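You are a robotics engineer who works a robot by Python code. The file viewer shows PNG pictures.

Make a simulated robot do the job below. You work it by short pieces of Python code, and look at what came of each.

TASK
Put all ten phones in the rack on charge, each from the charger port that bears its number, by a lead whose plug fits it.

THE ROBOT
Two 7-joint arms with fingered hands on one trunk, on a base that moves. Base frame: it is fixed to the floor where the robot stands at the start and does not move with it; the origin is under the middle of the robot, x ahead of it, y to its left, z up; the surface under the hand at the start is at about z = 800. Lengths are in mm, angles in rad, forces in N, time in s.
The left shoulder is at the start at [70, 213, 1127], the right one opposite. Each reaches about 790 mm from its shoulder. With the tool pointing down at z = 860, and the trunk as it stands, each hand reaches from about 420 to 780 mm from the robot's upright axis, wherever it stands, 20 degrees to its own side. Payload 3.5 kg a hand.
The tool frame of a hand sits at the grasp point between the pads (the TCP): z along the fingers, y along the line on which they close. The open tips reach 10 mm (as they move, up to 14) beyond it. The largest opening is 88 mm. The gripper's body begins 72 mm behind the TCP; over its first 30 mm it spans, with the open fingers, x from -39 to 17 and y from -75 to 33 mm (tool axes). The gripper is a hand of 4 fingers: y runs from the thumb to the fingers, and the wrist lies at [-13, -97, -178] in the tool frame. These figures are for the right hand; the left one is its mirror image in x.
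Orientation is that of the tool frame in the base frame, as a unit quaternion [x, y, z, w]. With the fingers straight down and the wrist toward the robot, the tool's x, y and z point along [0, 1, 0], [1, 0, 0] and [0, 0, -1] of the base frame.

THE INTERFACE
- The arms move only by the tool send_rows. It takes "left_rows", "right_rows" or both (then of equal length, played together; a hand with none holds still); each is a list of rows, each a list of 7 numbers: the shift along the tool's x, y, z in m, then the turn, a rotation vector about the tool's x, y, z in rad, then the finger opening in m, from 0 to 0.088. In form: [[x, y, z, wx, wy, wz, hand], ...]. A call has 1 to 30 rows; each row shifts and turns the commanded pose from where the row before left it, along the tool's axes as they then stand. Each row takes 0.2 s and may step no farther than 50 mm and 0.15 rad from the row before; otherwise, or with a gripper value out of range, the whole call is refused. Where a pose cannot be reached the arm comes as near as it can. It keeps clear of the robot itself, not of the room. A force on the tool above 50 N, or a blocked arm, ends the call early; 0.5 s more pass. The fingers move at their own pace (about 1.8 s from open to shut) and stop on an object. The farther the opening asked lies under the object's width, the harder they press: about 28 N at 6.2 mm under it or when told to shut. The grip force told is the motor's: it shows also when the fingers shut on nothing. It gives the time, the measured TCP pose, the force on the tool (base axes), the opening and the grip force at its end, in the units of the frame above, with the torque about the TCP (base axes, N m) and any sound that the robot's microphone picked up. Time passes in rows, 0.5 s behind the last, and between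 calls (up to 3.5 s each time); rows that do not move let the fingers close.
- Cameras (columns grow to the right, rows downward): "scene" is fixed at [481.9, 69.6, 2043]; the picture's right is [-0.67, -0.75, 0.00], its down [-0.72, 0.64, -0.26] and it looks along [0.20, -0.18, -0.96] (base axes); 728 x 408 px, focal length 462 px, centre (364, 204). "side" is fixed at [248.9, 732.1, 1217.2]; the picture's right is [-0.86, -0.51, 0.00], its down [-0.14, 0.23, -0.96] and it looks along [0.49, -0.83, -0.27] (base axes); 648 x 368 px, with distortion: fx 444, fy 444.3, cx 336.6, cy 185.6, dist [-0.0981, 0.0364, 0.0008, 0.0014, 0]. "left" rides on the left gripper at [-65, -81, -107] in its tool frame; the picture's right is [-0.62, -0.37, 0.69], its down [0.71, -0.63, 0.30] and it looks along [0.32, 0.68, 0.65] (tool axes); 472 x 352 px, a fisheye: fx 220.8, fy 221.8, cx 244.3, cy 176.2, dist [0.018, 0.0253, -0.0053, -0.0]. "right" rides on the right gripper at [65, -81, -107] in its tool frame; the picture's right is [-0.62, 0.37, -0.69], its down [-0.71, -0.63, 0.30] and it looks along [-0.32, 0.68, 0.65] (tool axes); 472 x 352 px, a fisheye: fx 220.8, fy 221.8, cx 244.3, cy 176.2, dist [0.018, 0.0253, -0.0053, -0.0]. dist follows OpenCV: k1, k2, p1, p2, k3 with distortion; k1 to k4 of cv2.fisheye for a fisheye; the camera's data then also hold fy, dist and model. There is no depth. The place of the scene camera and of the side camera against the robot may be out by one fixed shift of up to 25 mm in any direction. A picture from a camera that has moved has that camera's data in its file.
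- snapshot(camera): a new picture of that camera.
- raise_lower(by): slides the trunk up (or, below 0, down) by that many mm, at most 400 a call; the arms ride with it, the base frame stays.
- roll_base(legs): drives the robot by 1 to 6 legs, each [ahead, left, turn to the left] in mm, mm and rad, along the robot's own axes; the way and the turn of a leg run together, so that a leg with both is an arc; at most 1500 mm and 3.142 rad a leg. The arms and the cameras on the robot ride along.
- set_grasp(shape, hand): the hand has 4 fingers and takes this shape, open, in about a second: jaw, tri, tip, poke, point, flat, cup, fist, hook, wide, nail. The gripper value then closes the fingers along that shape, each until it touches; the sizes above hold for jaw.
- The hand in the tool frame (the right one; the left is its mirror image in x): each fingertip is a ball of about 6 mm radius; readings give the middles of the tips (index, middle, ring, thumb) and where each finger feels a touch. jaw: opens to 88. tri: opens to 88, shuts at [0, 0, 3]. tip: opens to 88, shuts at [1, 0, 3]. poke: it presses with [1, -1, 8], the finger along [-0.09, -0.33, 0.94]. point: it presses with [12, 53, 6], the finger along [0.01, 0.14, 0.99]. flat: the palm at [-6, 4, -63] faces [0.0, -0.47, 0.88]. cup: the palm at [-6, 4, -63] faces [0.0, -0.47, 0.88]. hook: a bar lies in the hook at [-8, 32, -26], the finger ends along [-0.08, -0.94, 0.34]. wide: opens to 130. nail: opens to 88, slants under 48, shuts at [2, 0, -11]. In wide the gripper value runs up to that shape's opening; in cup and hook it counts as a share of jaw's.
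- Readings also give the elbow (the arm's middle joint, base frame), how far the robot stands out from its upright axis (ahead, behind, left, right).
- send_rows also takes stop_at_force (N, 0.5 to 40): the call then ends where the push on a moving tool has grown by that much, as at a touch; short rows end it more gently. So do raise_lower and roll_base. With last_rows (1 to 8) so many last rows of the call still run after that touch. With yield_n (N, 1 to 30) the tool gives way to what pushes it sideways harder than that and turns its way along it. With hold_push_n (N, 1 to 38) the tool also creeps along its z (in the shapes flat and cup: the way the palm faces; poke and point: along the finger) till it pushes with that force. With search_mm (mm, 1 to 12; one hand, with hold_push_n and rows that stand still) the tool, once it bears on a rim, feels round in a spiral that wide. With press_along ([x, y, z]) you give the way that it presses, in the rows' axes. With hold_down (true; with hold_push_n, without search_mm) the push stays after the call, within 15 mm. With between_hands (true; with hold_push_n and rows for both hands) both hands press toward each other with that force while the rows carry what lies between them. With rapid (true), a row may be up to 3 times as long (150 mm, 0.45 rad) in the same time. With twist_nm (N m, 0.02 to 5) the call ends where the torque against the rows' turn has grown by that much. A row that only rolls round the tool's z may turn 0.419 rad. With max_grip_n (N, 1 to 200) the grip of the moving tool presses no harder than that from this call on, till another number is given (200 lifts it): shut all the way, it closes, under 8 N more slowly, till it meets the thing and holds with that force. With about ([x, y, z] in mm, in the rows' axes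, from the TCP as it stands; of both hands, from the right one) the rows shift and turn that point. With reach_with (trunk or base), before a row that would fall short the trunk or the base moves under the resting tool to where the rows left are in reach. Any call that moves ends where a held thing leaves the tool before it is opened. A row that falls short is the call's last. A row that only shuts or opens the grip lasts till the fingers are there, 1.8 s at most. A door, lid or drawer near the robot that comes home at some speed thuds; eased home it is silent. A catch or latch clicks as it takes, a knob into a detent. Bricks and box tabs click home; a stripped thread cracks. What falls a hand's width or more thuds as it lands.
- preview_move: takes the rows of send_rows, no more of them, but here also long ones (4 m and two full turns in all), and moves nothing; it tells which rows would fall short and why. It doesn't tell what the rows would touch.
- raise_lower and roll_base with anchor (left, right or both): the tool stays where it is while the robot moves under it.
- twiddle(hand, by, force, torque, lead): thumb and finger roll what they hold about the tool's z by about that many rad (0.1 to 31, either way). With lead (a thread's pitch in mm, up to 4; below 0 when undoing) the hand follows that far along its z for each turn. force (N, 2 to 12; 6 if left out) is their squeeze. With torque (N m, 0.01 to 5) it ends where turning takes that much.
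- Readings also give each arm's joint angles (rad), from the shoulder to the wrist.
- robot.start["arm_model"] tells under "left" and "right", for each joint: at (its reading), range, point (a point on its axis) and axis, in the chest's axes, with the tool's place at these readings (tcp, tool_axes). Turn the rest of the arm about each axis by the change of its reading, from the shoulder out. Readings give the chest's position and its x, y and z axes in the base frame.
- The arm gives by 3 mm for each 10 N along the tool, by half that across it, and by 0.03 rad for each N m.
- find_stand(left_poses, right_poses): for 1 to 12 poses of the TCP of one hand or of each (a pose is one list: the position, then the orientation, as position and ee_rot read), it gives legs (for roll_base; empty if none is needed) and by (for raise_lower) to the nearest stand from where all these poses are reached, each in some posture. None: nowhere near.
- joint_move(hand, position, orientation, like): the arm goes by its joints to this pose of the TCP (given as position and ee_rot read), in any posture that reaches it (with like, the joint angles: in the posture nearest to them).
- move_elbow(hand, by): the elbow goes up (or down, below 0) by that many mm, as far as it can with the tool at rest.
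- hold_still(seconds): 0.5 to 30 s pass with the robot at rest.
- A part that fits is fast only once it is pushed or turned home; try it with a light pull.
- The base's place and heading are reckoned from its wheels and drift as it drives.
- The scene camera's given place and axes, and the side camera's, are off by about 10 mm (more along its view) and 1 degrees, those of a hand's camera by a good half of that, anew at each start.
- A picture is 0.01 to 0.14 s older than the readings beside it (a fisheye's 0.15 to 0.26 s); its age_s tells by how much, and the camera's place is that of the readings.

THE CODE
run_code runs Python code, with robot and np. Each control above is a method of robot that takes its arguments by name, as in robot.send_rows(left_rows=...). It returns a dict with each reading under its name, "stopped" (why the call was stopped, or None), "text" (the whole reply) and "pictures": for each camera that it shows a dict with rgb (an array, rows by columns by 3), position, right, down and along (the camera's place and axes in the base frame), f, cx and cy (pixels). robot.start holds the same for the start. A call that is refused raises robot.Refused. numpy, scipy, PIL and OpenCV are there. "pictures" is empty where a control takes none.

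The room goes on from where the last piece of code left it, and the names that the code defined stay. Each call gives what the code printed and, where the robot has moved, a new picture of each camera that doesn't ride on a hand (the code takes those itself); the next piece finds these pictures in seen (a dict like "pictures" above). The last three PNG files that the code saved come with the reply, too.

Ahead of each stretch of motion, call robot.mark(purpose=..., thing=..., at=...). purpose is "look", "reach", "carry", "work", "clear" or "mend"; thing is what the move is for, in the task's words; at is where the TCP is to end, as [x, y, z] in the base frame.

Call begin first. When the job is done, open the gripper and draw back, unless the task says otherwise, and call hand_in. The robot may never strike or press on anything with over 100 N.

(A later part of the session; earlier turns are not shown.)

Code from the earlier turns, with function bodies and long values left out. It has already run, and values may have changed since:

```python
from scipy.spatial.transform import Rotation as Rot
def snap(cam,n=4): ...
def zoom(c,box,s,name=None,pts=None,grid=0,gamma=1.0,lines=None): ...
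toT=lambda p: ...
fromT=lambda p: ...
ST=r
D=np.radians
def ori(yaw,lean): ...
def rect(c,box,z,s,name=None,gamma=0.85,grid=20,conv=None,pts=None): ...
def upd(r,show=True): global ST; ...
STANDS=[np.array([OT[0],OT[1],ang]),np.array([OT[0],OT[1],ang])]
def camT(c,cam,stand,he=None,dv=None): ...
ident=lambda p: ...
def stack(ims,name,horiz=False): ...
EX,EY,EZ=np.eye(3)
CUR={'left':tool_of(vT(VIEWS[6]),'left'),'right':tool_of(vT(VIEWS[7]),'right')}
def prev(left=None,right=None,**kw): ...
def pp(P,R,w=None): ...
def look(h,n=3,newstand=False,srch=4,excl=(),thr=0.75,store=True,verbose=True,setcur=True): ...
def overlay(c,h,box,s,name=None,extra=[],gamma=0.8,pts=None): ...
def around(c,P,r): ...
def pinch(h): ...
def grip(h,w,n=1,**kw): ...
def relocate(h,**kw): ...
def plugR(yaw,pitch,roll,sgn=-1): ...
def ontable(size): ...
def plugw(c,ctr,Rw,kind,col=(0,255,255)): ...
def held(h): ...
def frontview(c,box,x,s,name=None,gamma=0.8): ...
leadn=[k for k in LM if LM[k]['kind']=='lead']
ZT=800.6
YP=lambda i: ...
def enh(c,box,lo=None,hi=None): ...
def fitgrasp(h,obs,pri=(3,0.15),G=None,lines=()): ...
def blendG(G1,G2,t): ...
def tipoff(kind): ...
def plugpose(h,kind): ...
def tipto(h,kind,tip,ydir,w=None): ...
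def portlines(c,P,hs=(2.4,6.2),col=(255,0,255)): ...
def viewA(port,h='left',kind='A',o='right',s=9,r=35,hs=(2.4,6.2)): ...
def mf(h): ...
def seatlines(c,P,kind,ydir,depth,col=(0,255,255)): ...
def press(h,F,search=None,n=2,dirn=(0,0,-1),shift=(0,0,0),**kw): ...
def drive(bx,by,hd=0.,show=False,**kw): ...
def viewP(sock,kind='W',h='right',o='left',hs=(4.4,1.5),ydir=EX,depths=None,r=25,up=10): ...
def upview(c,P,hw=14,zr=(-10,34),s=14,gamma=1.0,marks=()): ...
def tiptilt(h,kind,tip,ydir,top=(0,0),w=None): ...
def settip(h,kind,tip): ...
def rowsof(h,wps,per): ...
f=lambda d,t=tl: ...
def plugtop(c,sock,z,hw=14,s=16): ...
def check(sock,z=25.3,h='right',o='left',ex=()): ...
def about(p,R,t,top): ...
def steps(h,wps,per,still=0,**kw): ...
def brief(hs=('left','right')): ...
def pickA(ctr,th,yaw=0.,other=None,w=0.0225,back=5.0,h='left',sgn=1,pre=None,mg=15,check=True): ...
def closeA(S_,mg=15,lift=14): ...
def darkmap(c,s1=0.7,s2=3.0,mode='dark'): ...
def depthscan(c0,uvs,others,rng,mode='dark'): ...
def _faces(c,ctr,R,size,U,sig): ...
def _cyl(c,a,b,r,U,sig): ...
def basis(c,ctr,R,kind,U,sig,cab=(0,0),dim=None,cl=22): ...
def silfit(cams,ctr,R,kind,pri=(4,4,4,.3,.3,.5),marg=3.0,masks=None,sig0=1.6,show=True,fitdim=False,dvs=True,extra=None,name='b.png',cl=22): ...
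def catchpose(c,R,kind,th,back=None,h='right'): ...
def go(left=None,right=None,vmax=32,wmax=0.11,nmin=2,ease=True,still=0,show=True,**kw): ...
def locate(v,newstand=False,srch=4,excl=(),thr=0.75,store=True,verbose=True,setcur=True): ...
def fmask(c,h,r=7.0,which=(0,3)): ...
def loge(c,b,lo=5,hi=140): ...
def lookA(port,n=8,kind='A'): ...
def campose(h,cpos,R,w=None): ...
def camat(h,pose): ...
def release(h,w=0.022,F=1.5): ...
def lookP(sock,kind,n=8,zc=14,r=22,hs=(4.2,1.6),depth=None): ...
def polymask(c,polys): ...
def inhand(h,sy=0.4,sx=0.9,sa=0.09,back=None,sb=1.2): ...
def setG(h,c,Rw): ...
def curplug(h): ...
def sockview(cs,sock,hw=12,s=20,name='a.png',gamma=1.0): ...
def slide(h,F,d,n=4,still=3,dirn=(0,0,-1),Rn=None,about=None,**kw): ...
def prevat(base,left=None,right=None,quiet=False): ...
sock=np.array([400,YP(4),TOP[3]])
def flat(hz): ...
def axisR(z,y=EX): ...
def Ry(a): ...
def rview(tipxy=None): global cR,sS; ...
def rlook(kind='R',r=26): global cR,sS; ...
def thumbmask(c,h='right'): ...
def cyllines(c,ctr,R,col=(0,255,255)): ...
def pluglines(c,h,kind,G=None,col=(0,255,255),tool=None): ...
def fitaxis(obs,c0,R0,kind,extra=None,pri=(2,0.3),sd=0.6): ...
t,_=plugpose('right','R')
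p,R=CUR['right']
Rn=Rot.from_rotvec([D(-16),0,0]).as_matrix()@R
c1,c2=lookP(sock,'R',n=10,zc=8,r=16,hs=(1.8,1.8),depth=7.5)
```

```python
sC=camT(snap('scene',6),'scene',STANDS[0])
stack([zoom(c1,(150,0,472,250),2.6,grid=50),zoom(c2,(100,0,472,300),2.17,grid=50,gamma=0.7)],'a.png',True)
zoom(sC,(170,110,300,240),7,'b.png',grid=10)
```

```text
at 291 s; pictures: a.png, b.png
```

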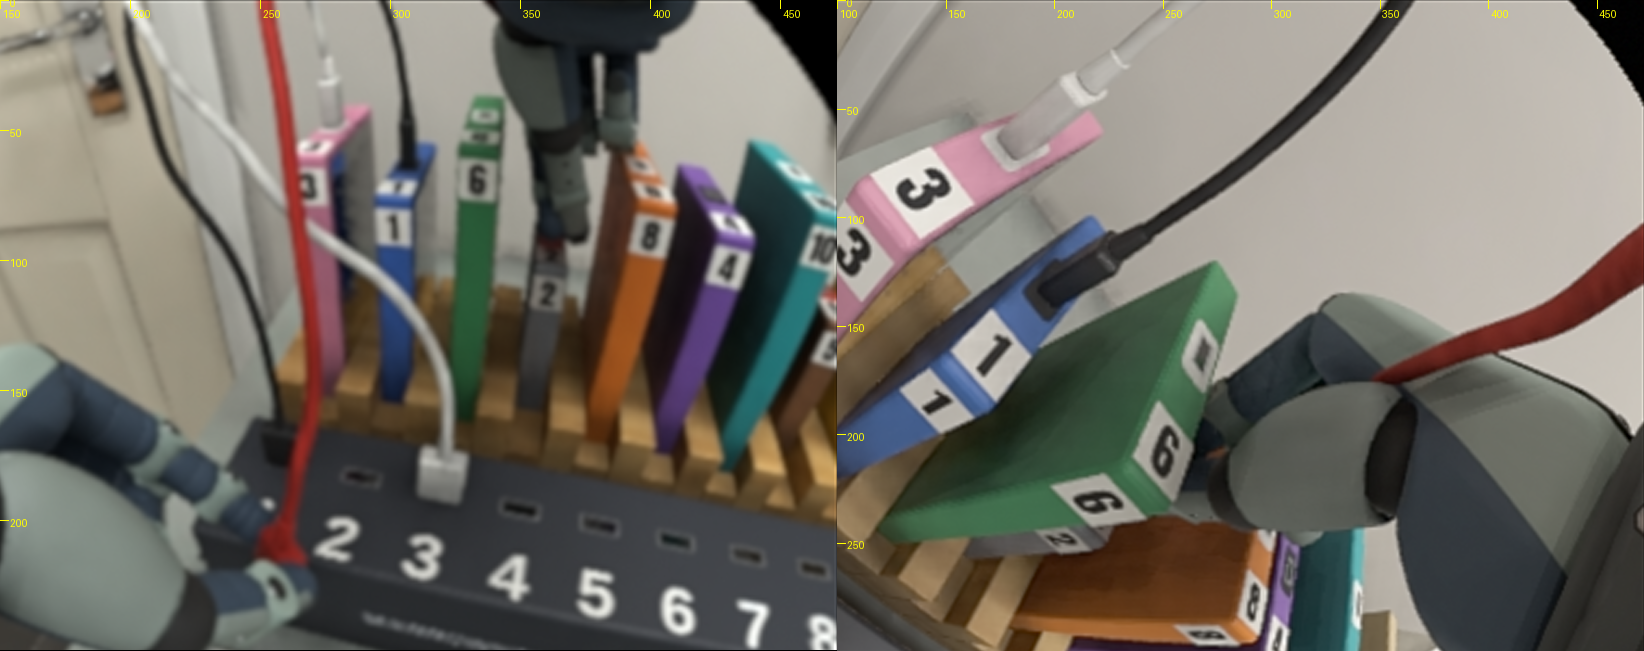

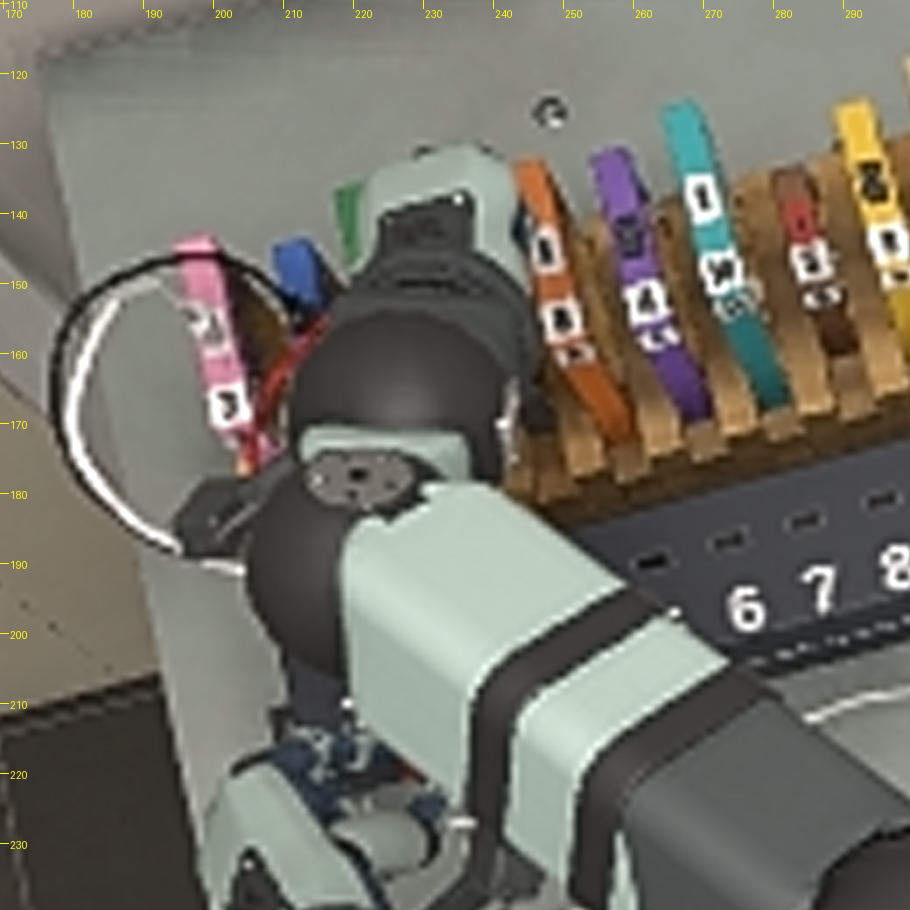

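```python
class Stopped(Exception): pass
def guard(r):
    if r['stopped'] and 'left the tool' in r['stopped']: raise Stopped(r['stopped'])
    return r
_press0,_slide0=press,slide
def press(*a,**k): return guard(_press0(*a,**k))
def slide(*a,**k): return guard(_slide0(*a,**k))
robot.mark(purpose='mend',thing='round plug of the red lead, slipped into the hand',at=fromT([145,-270,830]).tolist())
p,R=CUR['right'];R1=Ry(D(-3))@ori(0,D(0))
go(right=[(p+[0,1,25],R),(p+[-5,0,70],R1)],vmax=18,max_grip_n=5);print(ST['right_fingertips'])
cL=look('left',4,excl=leadn,store=False,verbose=False);cR=look('right',4,excl=leadn,store=False)
stack([zoom(cL,(250,0,472,170),3.6,grid=50),zoom(cR,(150,60,472,300),2.55,grid=50,gamma=0.6)],'a.png',True)
```

```text
pose from readings right [-0.59  1.56 -8.3 ]
t 292.7 stopped: None []
  right T [ 394.1 -168.5  993.7] F [-0.4  0.4 -0.3] w 0.0 g 2.6 q [ 2.02 -0.23  0.8   0.8   0.87 -0.27 -0.34] 
[[2.8, -3.5, 1.0], [-7.0, -1.9, -46.9], [-21.2, -5.2, -51.4], [-6.4, -1.7, 2.4]]
right n 15 inl 11 med 0.5 dv [ 0.38 -0.92 -0.19] [ 1.46  0.77 -0.36] sd [0.34 0.31 0.36]
  pinch at [ 394.46 -169.49  988.91] was [ 394.05 -169.41  987.13] dR [-1.74 -4.52 -4.14]
at 293 s; pictures: scene, side, a.png
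```

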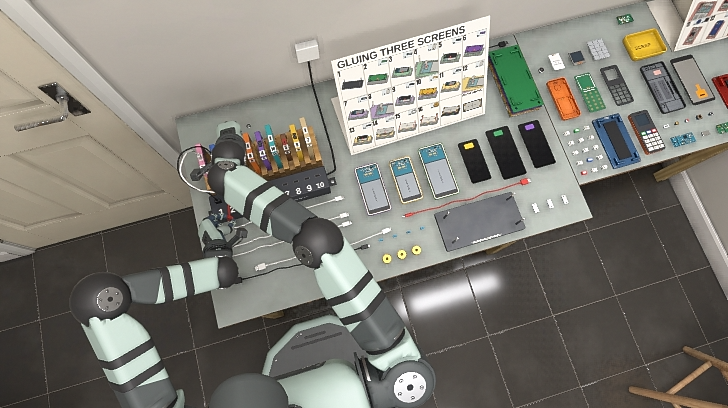

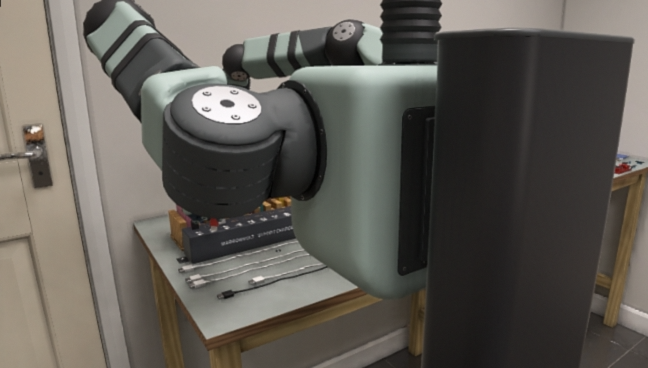

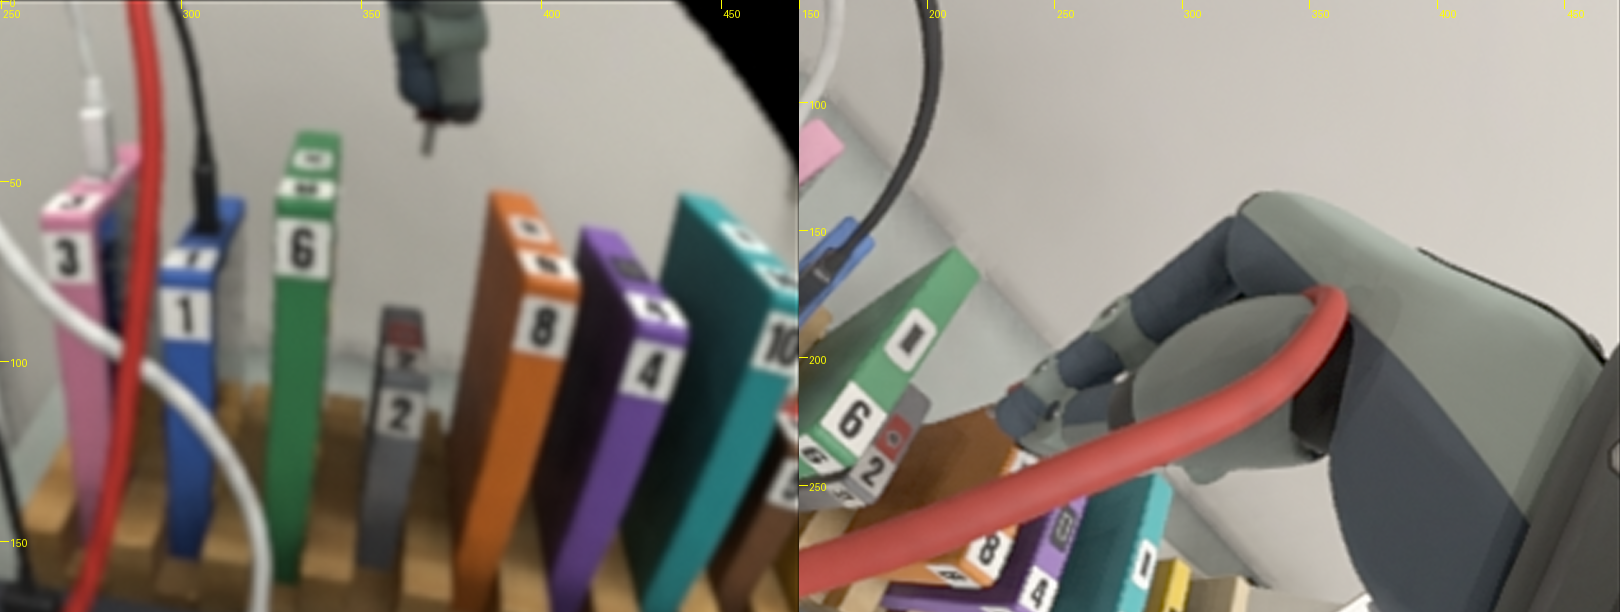

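```python
wl=[pp([215,-95,940],ori(D(32),D(-25))),pp([170,-100,1030],ori(D(12),D(-3))),pp([146,-112,1094],ori(0,D(8)))]
wr=[pp([320,-215,1000],ori(0,D(3))),pp([205,-268,930],ori(0,D(0))),pp([140,-272,826],ori(0,D(-3)))]
r=prev(left=wl,right=wr)
if 'every row' in r['text']:
    go(left=wl,right=wr,vmax=24,wmax=0.1);print(ST['right_fingertips'])
    cL=look('left',4,excl=leadn,store=False,verbose=False);cR=look('right',4,excl=leadn,store=False);sS=camT(snap('side',6),'side',STANDS[0])
    stack([zoom(cL,(250,50,472,250),3,grid=50),zoom(cR,(150,60,472,300),2.5,grid=50,gamma=0.6)],'a.png',True)
    b=around(sS,[146,-265,840],40);zoom(sS,b,8,'b.png',grid=10)
```

```text
13 ['every row is in reach']
t 297.2 stopped: None []
  left T [ 148.4 -112.7 1098.8] F [-0.6 -0.2 -0.6] w 9.8 g 7.2 q [ 2.72  0.26  1.1   2.1   1.16 -0.28  0.12]  [[-1.1, 6.7, 4.1], -, -, [-0.6, -9.1, 2.5]]
  right T [ 140.4 -270.4  830.3] F [-0.   0.8  0.3] w 0.0 g 3.1 q [2.01 0.07 0.82 2.2  1.07 0.58 0.47] 
[[2.8, -3.5, 1.0], [-7.0, -1.9, -46.9], [-21.2, -5.2, -51.4], [-6.4, -1.7, 2.4]]
right n 14 inl 14 med 0.18 dv [ 0.02 -0.83 -1.65] [-0.35 -0.69 -0.97] sd [0.36 0.36 0.36]
  pinch at [ 139.69 -271.32  825.17] was [ 140. -272.  826.] dR [-0.25  1.84  0.02]
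at 300 s; pictures: scene, side, a.png, b.png
```

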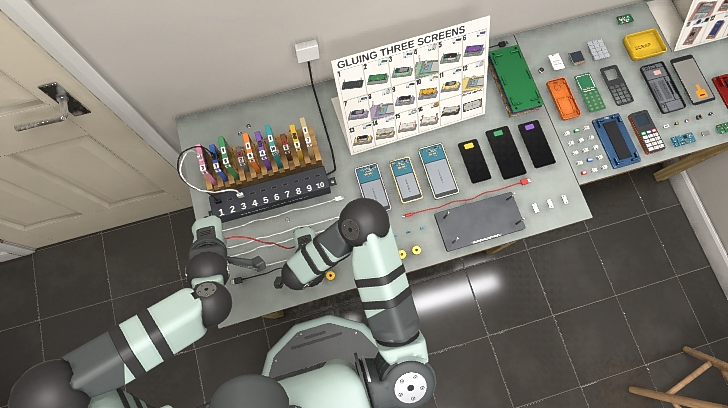

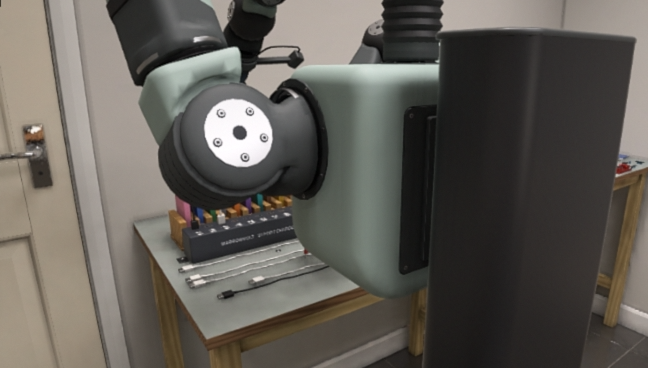

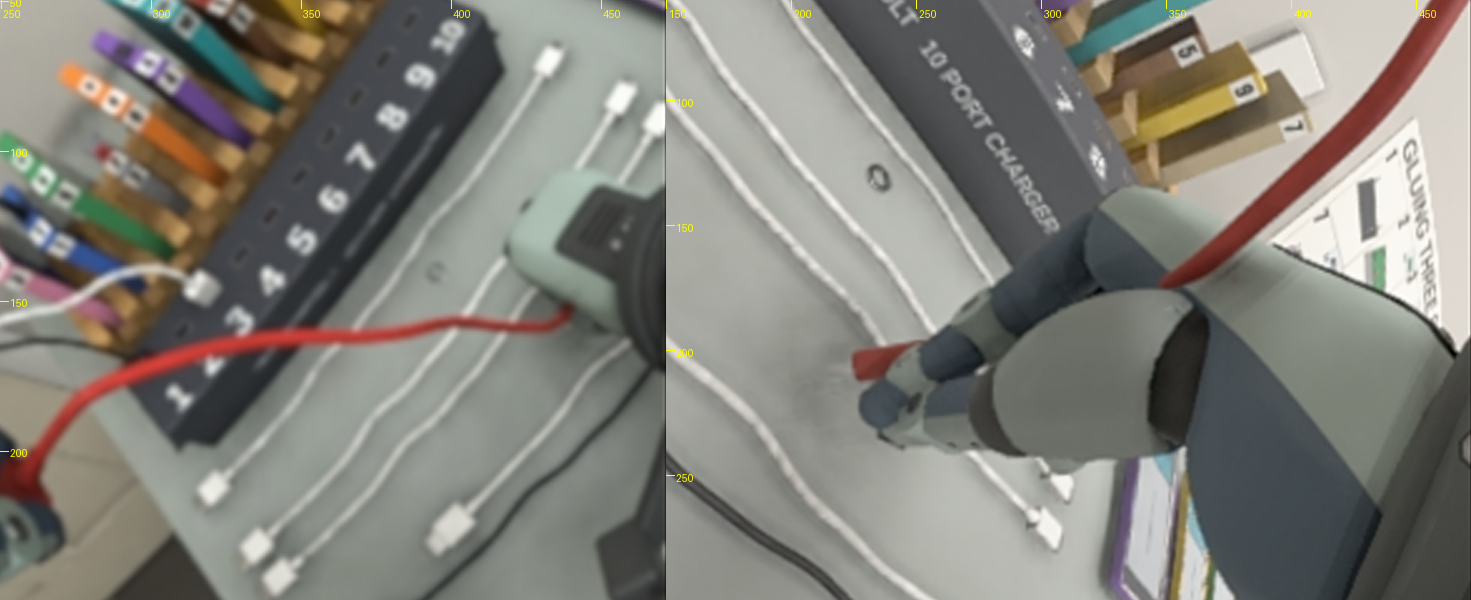

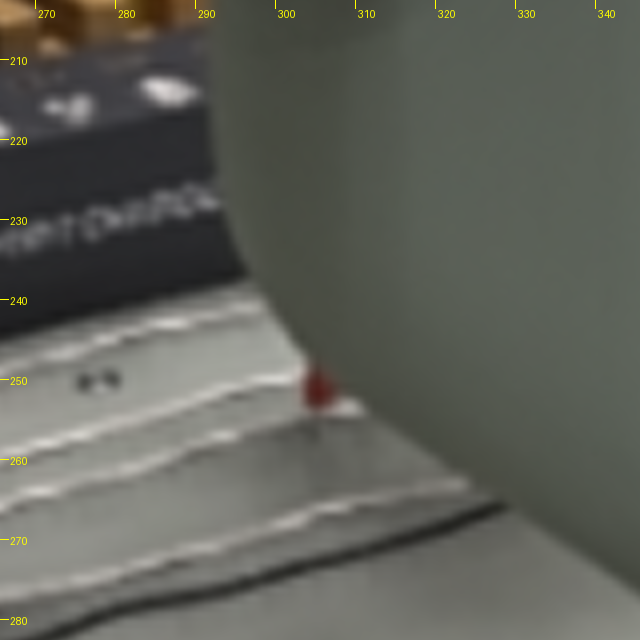

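```python
p,R=CUR['right']
go(right=[(p+[0,-1,3],R,0.066),(p+[2,-8,5],R,0.07),(p+[8,-32,6],ori(0,D(0)),0.06)],vmax=6,still=2,ease=False)
cL=look('left',4,excl=leadn,store=False,verbose=False);cR=look('right',4,excl=leadn,store=False);sS=camT(snap('side',6),'side',STANDS[0])
stack([zoom(cL,(250,50,472,250),3,grid=50),zoom(cR,(100,60,422,300),2.5,grid=50,gamma=0.6)],'a.png',True)
```

```text
pose from readings right [ 0.38 -0.5  -0.7 ]
t 306.1 stopped: stopped in row 8 (left hand): the held thing left the tool; the commanded pose is now the measured one ['heard: thud']
  right T [ 148.7 -302.9  835.6] F [-0.   0.1  0.2] w 50.6 g 0.0 q [2.05 0.27 0.77 2.27 0.95 0.64 0.29] 
right n 12 inl 12 med 0.21 dv [ 0.4  -0.82 -0.11] [-0.38  0.01 -0.39] sd [0.37 0.38 0.37]
  pinch at [ 146.79 -303.62  830.17] was [ 148.08 -303.62  830.47] dR [ 2.65 -0.65 -3.62]
at 306 s; pictures: scene, side, a.png
```

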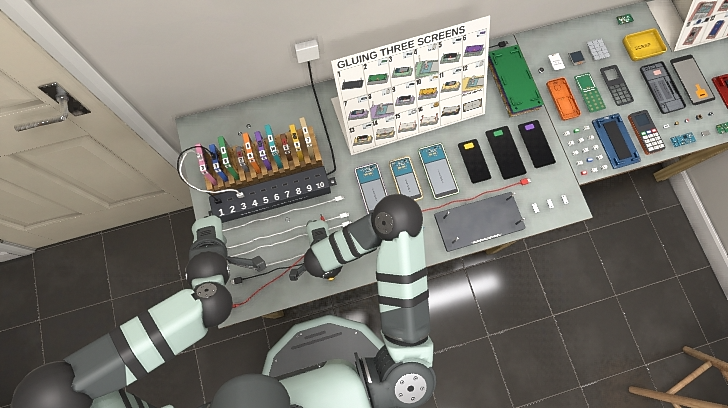

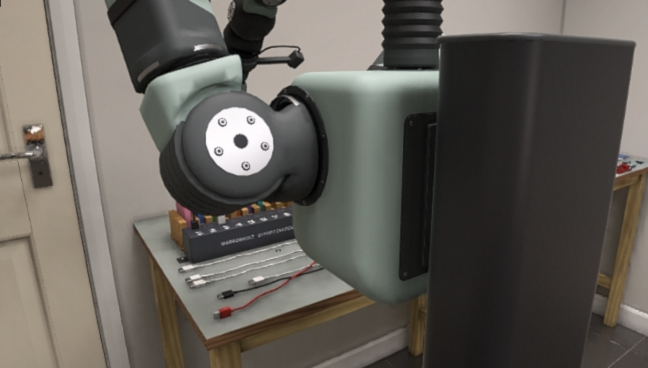

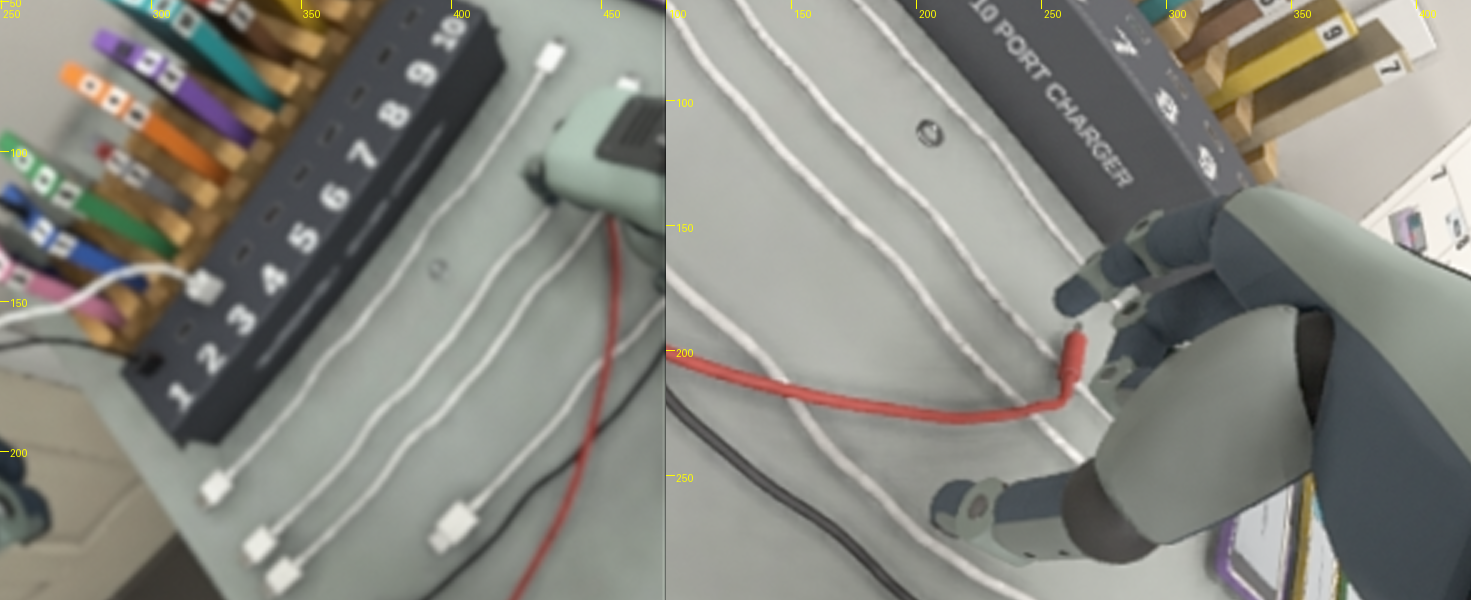

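```python
r=robot.hold_still(seconds=0.5);upd(r)
sC=camT(snap('scene',6),'scene',STANDS[0]);sS=camT(snap('side',6),'side',STANDS[0]);cL=look('left',6,excl=leadn,store=False);cR=look('right',6,excl=leadn,store=False)
stack([rect(c,(-20,280,-430,20),ZT+2,1.8,conv=ident,grid=50) for c in (sC,cL)],'a.png',True)
stack([rect(cR,(130,240,-380,-250),ZT+4,6,conv=ident,grid=10),zoom(cR,(225,170,305,250),8,grid=10,gamma=0.7)],'b.png',True)
```

```text
t 306.9 stopped: None []
  left T [ 148.4 -113.2 1098.9] F [-0.4  0.3 -0.2] w 0.0 g 14.7 q [ 2.73  0.25  1.11  2.08  1.17 -0.3   0.1 ] 
  right T [ 148.7 -302.8  835.6] F [-0.3 -0.  -0. ] w 61.4 g 0.0 q [2.06 0.27 0.77 2.27 0.95 0.64 0.29] 
left n 34 inl 33 med 0.18 dv [-0.08 -1.31 -0.74] [-1.08  1.09  0.5 ] sd [0.56 0.57 0.47]
  pinch at [ 145.62 -112.4  1094.72] was [ 145.59 -112.28 1094.71] dR [0.83 0.29 0.06]
right n 12 inl 12 med 0.19 dv [ 0.29 -0.53 -0.16] [-0.13 -0.73 -1.21] sd [0.36 0.37 0.37]
  pinch at [ 146.69 -303.34  830.14] was [ 146.79 -303.62  830.17] dR [ 0.41 -0.57 -0.74]
at 311 s; pictures: scene, side, a.png, b.png
```

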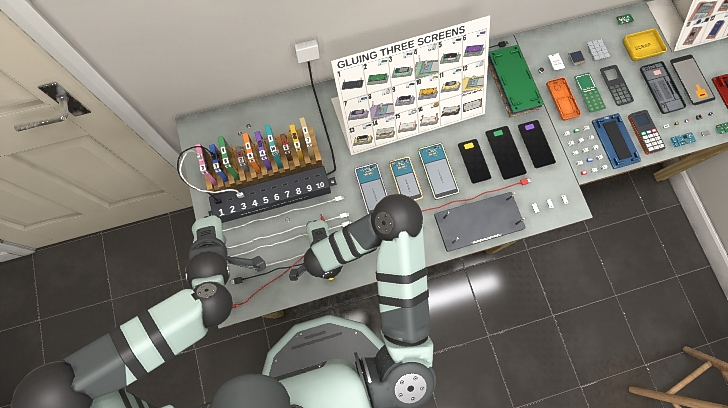

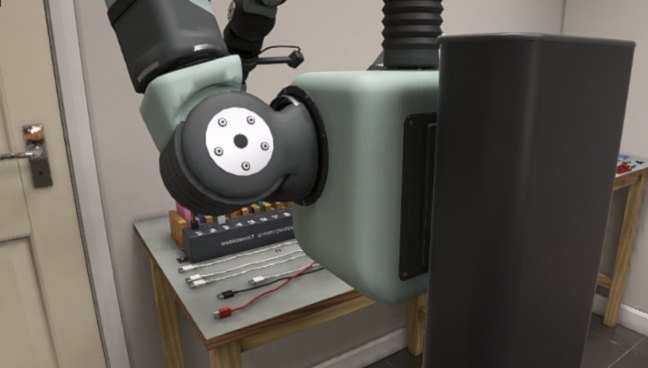

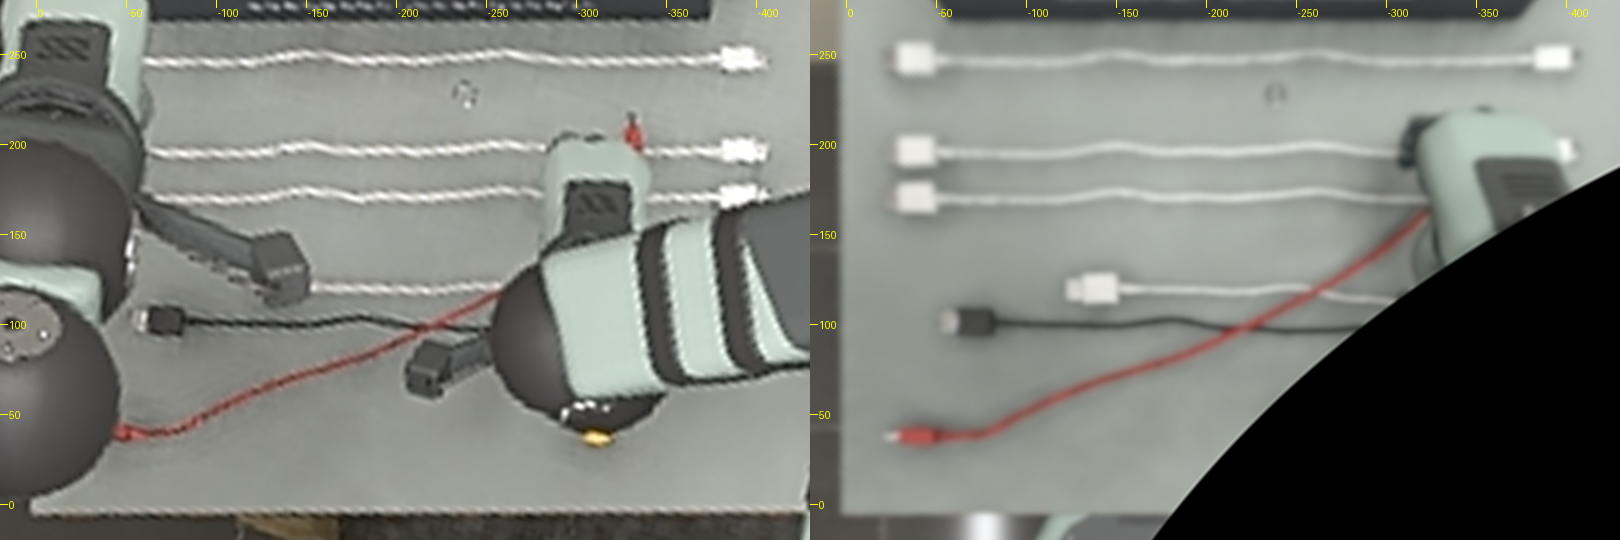

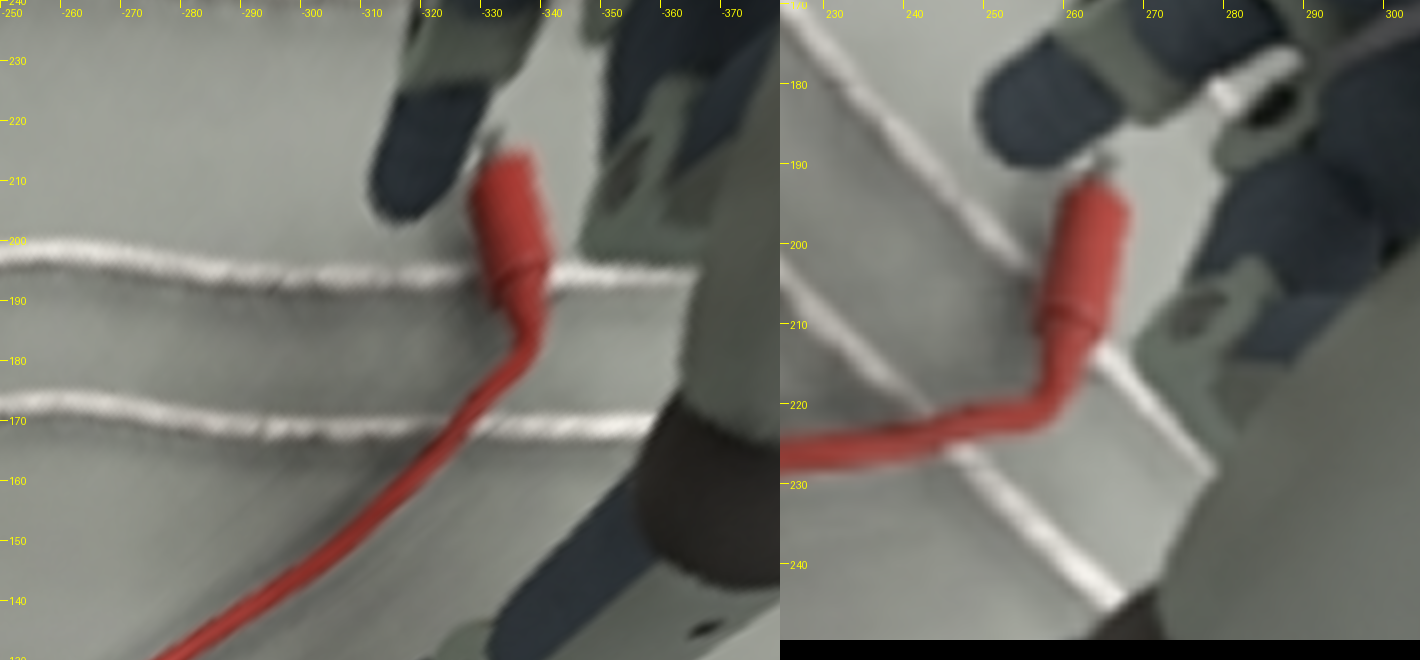

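```python
zA=np.array([0,1.,0]);RA0=axisR(zA,y=EZ)
cA,RA=silfit([(cL,1),(sS,0.8)],np.array([38,-40,ZT+7.5]),RA0,'A',extra=lambda c,R:[(c[2]-ZT-7.5)/0.15,R[2,2]/0.02,R[2,0]/0.03])
Pg=cA-RA[:,2]*5
for th in(70,60):
  for base in [(-350,-400),(-330,-480),(-330,-560),(-400,-480)]:
    print(th,end=' ');prevat(base,left=[pp([60,-80,930],ori(0,D(35))),pp(Pg+[0,-10,40],ori(0,D(th-5))),pp(Pg,ori(0,D(th)))],right=[pp(np.array([base[0]+430,base[1]-200,930]),ori(0,D(10)))])
```

```text
ctr [ 38.46 -43.99 808.11] axis [ 0.  1. -0.] width dir [-0.03  0.    1.  ] 
 q [-0.46  0.01 -3.99] [ 0.26 -0.18 -1.95] sd [0.26 0.14 0.27] [0.89 0.91 1.1 ] dim [ 7.2 15.1 19.2] px [-0.06  0.    0.05  0.03] cost 57.1
70 (-350, -400) 15 ['every row is in reach']
70 (-330, -480) 18 ['every row is in reach']
70 (-330, -560) 20 ['left hand would fall short: row 12 (row 12: joint 1, 5 at its end (1 is at the shoulder); short by 21.0 mm and 0.035 rad; another posture of the arm reaches the last pose; with reach_with the robot looks for a place from which the rows are in reach)']
70 (-400, -480) 18 ['every row is in reach']
60 (-350, -400) 13 ['every row is in reach']
60 (-330, -480) 15 ['every row is in reach']
60 (-330, -560) 18 ['left hand would fall short: row 12 (row 12: joint 1, 5 at its end (1 is at the shoulder); short by 12.0 mm and 0.017 rad; another posture of the arm reaches the last pose; with reach_with the robot looks for a place from which the rows are in reach)']
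60 (-400, -480) 16 ['every row is in reach']
at 311 s; pictures: scene, side, b.png
```

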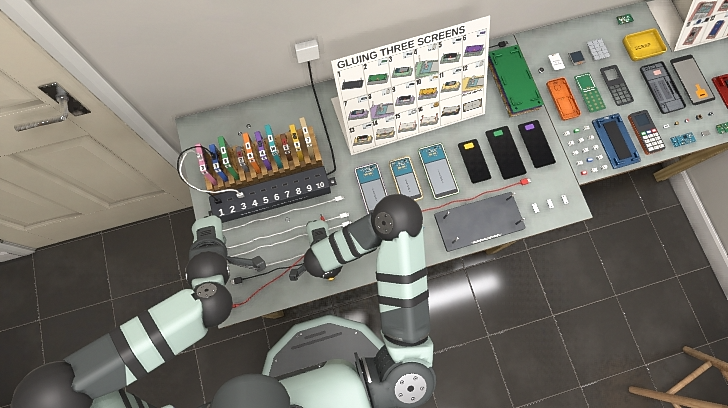

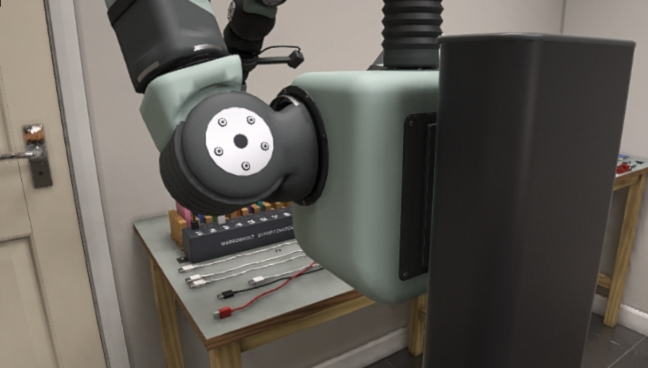

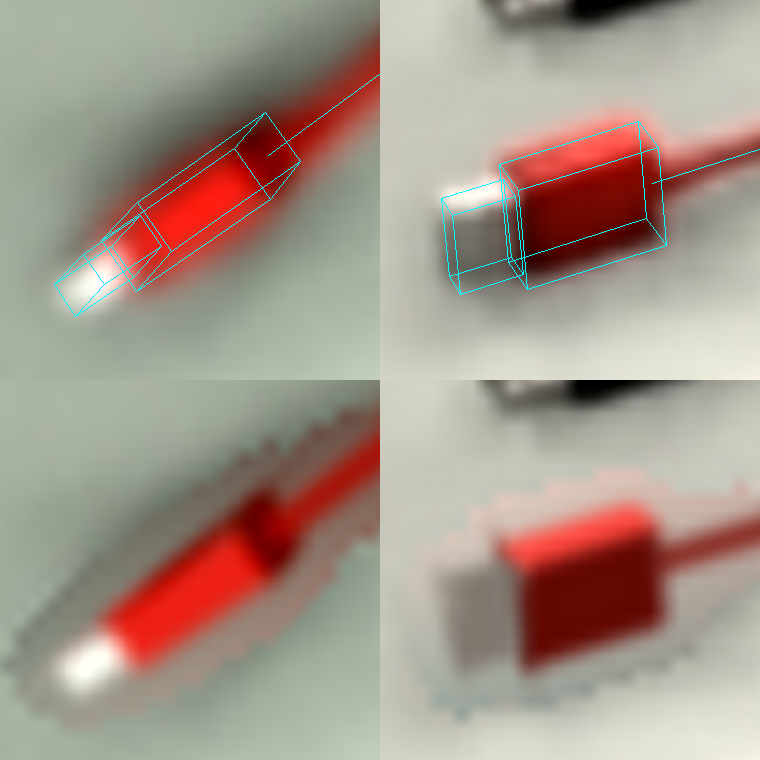

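```python
robot.mark(purpose='mend',thing='big plug of the fallen red lead',at=fromT(Pg).tolist())
p,R=CUR['right'];pl,Rl=CUR['left']
go(right=[(p+[5,-10,75],ori(0,D(8)),0.026)],left=[(pl+[10,60,-60],ori(0,D(18)),0.022)],vmax=30,max_grip_n=15)
drive(-350,-400);cR=relocate('right',excl=leadn);cL=look('left',3,excl=leadn)
th=D(70);Rg=ori(0,th);Pg=cA-RA[:,2]*4.5
wl=[pp([55,-110,930],ori(0,D(45)),0.022),pp(Pg+[0,-12,50],ori(0,D(64)),0.022),pp(Pg+[0,-4,20],Rg,0.022)]
r=prev(left=wl+[pp(Pg,Rg)])
if 'every row' in r['text']:
    go(left=wl,vmax=26,wmax=0.1);print(toT(ST['left_elbow']) if 'left_elbow' in ST else '')
    cL=look('left',5,excl=leadn,store=False);sS=camT(snap('side',5),'side',STANDS[0]);sC=camT(snap('scene',5),'scene',STANDS[0])
    b=around(cL,cA+[0,0,8],40);b2=around(sS,cA+[0,0,10],30)
    stack([overlay(cL,'left',b,8,extra=plugw(cL,cA,RA,'A')),overlay(sS,'left',b2,10.6,extra=plugw(sS,cA,RA,'A'))],'a.png',True)
    zoom(cL,(0,0,472,352),2,'c.png',grid=50)
```

```text
t 312.8 stopped: None []
  left T [ 157.9  -53.3 1040.8] F [-0.4  0.4 -0.4] w 12.5 g 0.1 q [ 2.65  0.24  0.96  2.2   1.18 -0.11  0.07] 
  right T [ 152.  -311.7  910.2] F [1.3 0.8 0.3] w 27.1 g 6.6 q [2.29 0.53 0.81 2.37 0.86 0.46 0.14] 
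drive: stopped None baseT [-349.36 -399.1    -0.  ] []
right n 14 inl 14 med 0.08 dv [-2.61 -2.96  0.79] [ 1.65 -0.51 -0.36] sd [0.28 0.36 0.41]
baseT [-351.94 -401.93   -0.  ]
  pinch at [  83.33 -523.58  906.42] was [  85.33 -519.74  905.56] dR [-0.39 -1.4  -2.83]
left n 27 inl 26 med 0.17 dv [0.42 0.07 0.2 ] [ 2.2  -2.63  1.22] sd [0.44 0.49 0.46]
  pinch at [  89.02 -264.35 1035.9 ] was [  89.54 -264.56 1033.99] dR [ 1.9  -0.57 -1.92]
13 ['every row is in reach']
t 318.6 stopped: None []
  left T [ 40.7 -55.4 828.9] F [0.8 0.1 0.1] w 20.2 g 0.0 q [ 1.66 -0.42  0.07  2.14  1.46  0.34  0.65] 
[  -7.59 -308.46 1123.  ]
left n 9 inl 9 med 0.2 dv [-0.16 -0.37  0.13] [ 0.83 -2.15  0.5 ] sd [0.81 0.6  0.47]
  pinch at [ 39.19 -52.39 827.65] was [ 38.44 -52.49 828.13] dR [-1.4   3.61 -0.5 ]
at 319 s; pictures: scene, side, a.png, c.png
```

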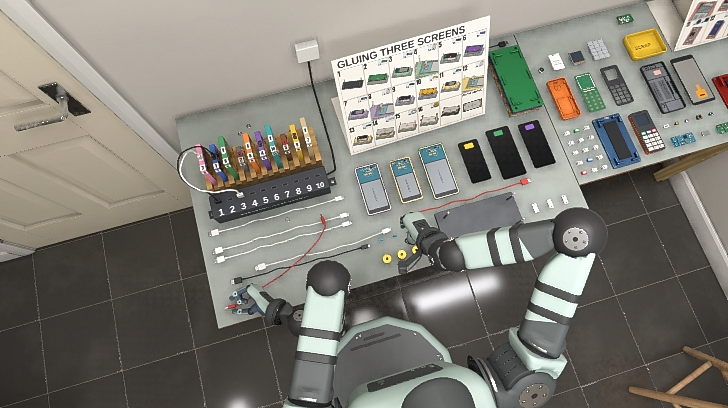

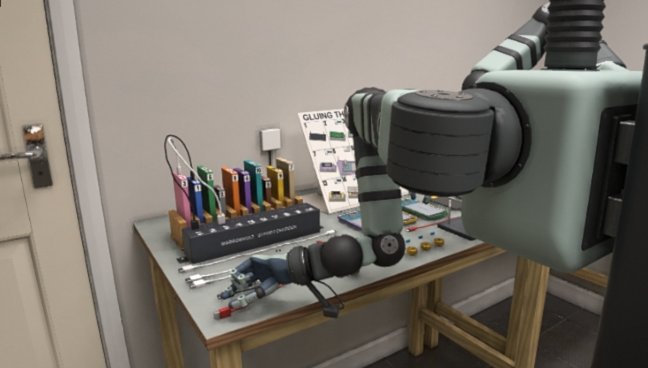

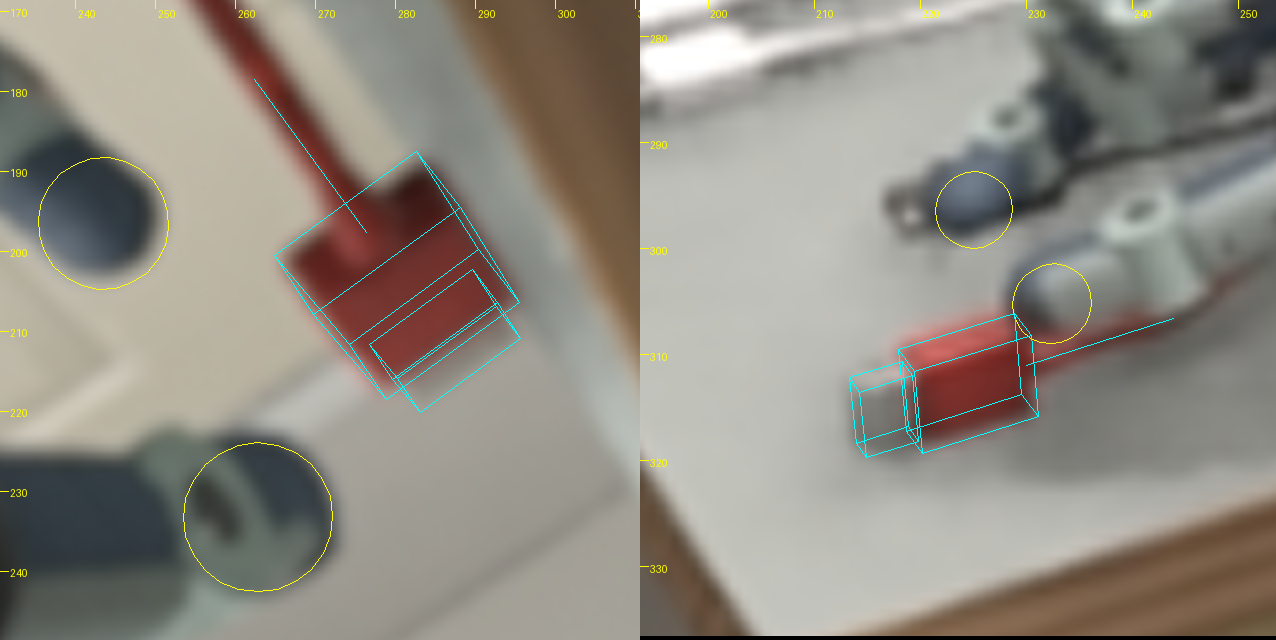

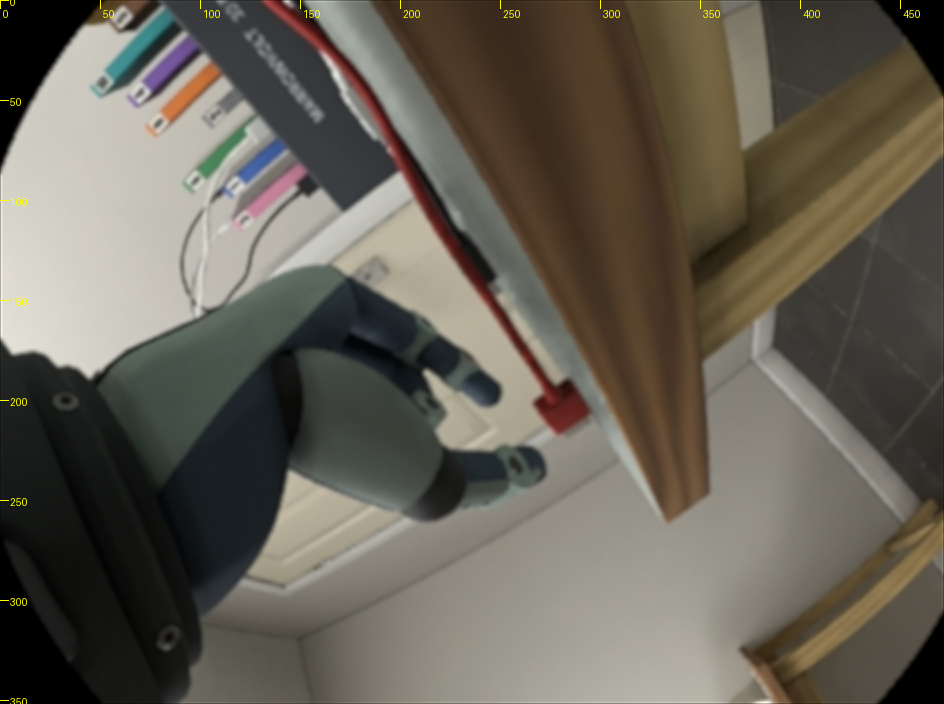

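```python
steps('left',[pp(Pg+[0,0,8],Rg),pp(Pg+[0,0,0.3],Rg)],[2,2],stop_at_force=2.5);brief(['left'])
sS=camT(snap('side',5),'side',STANDS[0]);cL=look('left',4,excl=leadn,store=False)
b2=around(sS,cA+[0,0,5],22);im1=overlay(sS,'left',b2,12,extra=plugw(sS,cA,RA,'A'));print('pinch-Pg',pinch('left')-Pg)
b=around(cL,cA,30);stack([im1,overlay(cL,'left',b,8.8,extra=plugw(cL,cA,RA,'A'))],'a.png',True)
```

```text
t 320.5 stopped None [] cmd [ -0.75   3.9  -19.22] read [ -2.15   3.62 -19.  ] F [-0.13 -0.4  -0.9 ] g 0.2 None
t 320.5 stopped: None []
  left T [ 38.5 -51.8 809.9] F [-0.1 -0.4 -0.9] w 20.2 g 0.2 q [ 1.59 -0.41  0.04  2.08  1.46  0.35  0.65] 
left n 6 inl 6 med 0.19 dv [ 1.52 -0.44 -0.62] [ 1.91 -4.23  1.25] sd [0.87 0.74 0.62]
  pinch at [ 38.11 -48.22 807.76] was [ 38.44 -48.49 808.43] dR [-3.69  3.08 -0.7 ]
pinch-Pg [-0.34  0.27 -0.38]
at 321 s; pictures: scene, side, a.png
```

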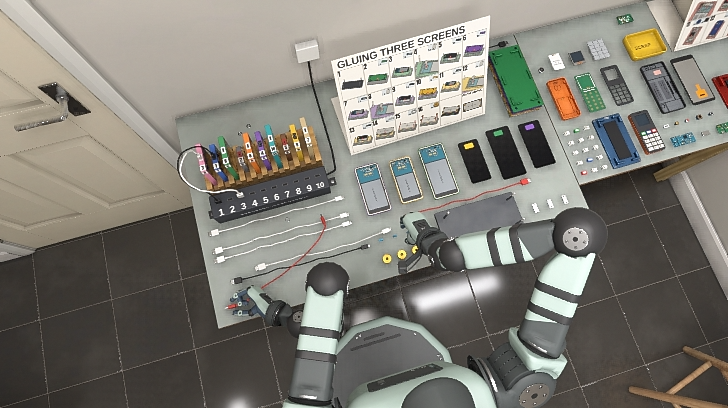

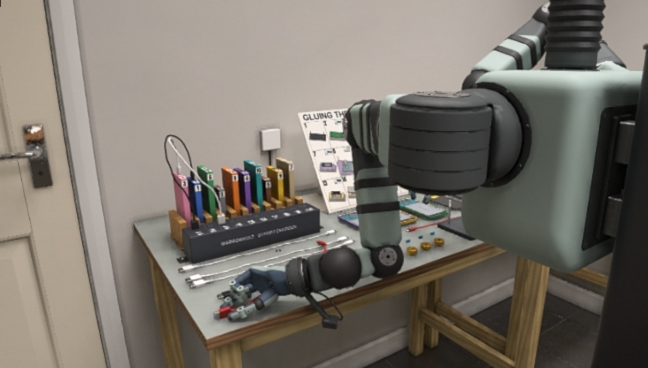

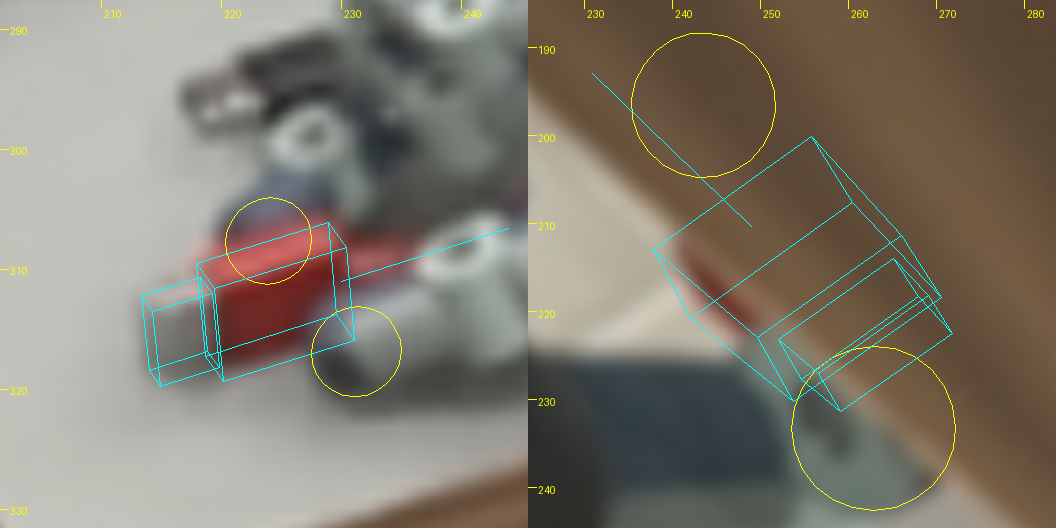

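```python
grip('left',0.0,n=3,max_grip_n=18);print(ST['left_fingertips'])
p,R=CUR['left'];g=pinch('left');cA2=np.array([g[0],cA[1],cA[2]]);setG('left',cA2,RA)
go(left=[pp(g+[0,0,12],Rg),pp(g+[3,-8,45],ori(0,D(62)))],vmax=16);print(ST['left_fingertips'])
sS=camT(snap('side',6),'side',STANDS[0]);cL=look('left',5,excl=leadn,store=False)
c0=curplug('left')[0];b2=around(sS,c0,18);b=around(cL,c0,28)
stack([zoom(sS,b2,14,lines=pluglines(sS,'left','A'),grid=5),zoom(cL,b,9,grid=10,gamma=0.6),zoom(cL,b,9,lines=pluglines(cL,'left','A'),gamma=0.6)],'a.png',True)
```

```text
t 322.4 stopped: None []
  left T [ 38.4 -51.9 809.8] F [-0.   0.   0.2] w 4.0 g 18.0 q [ 1.59 -0.41  0.04  2.08  1.46  0.35  0.65]  [[-0.7, 4.8, 2.8], -, -, [-0.2, -3.2, 1.4]]
[[-0.4, 6.3, 2.7], [7.1, -2.9, -46.1], [20.5, -5.6, -53.2], [0.8, -7.3, 2.8]]
t 324.4 stopped: None []
  left T [ 41.2 -61.  855.6] F [ 0.2  0.5 -1. ] w 4.0 g 17.8 q [ 1.86 -0.37  0.14  2.3   1.38  0.42  0.67]  [[-1.0, 5.1, 3.0], -, -, [-0.3, -3.2, 1.6]]
[[-0.4, 6.3, 2.7], [7.2, -1.8, -49.3], [20.8, -4.1, -55.1], [0.3, -6.7, 1.8]]
left n 8 inl 8 med 0.3 dv [ 0.38 -0.8   1.03] [-0.49 -0.37 -1.34] sd [0.82 0.61 0.51]
  pinch at [ 40.39 -56.64 854.29] was [ 41.11 -56.22 852.76] dR [ 1.66 -3.42 -0.42]
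at 324 s; pictures: scene, side, a.png
```

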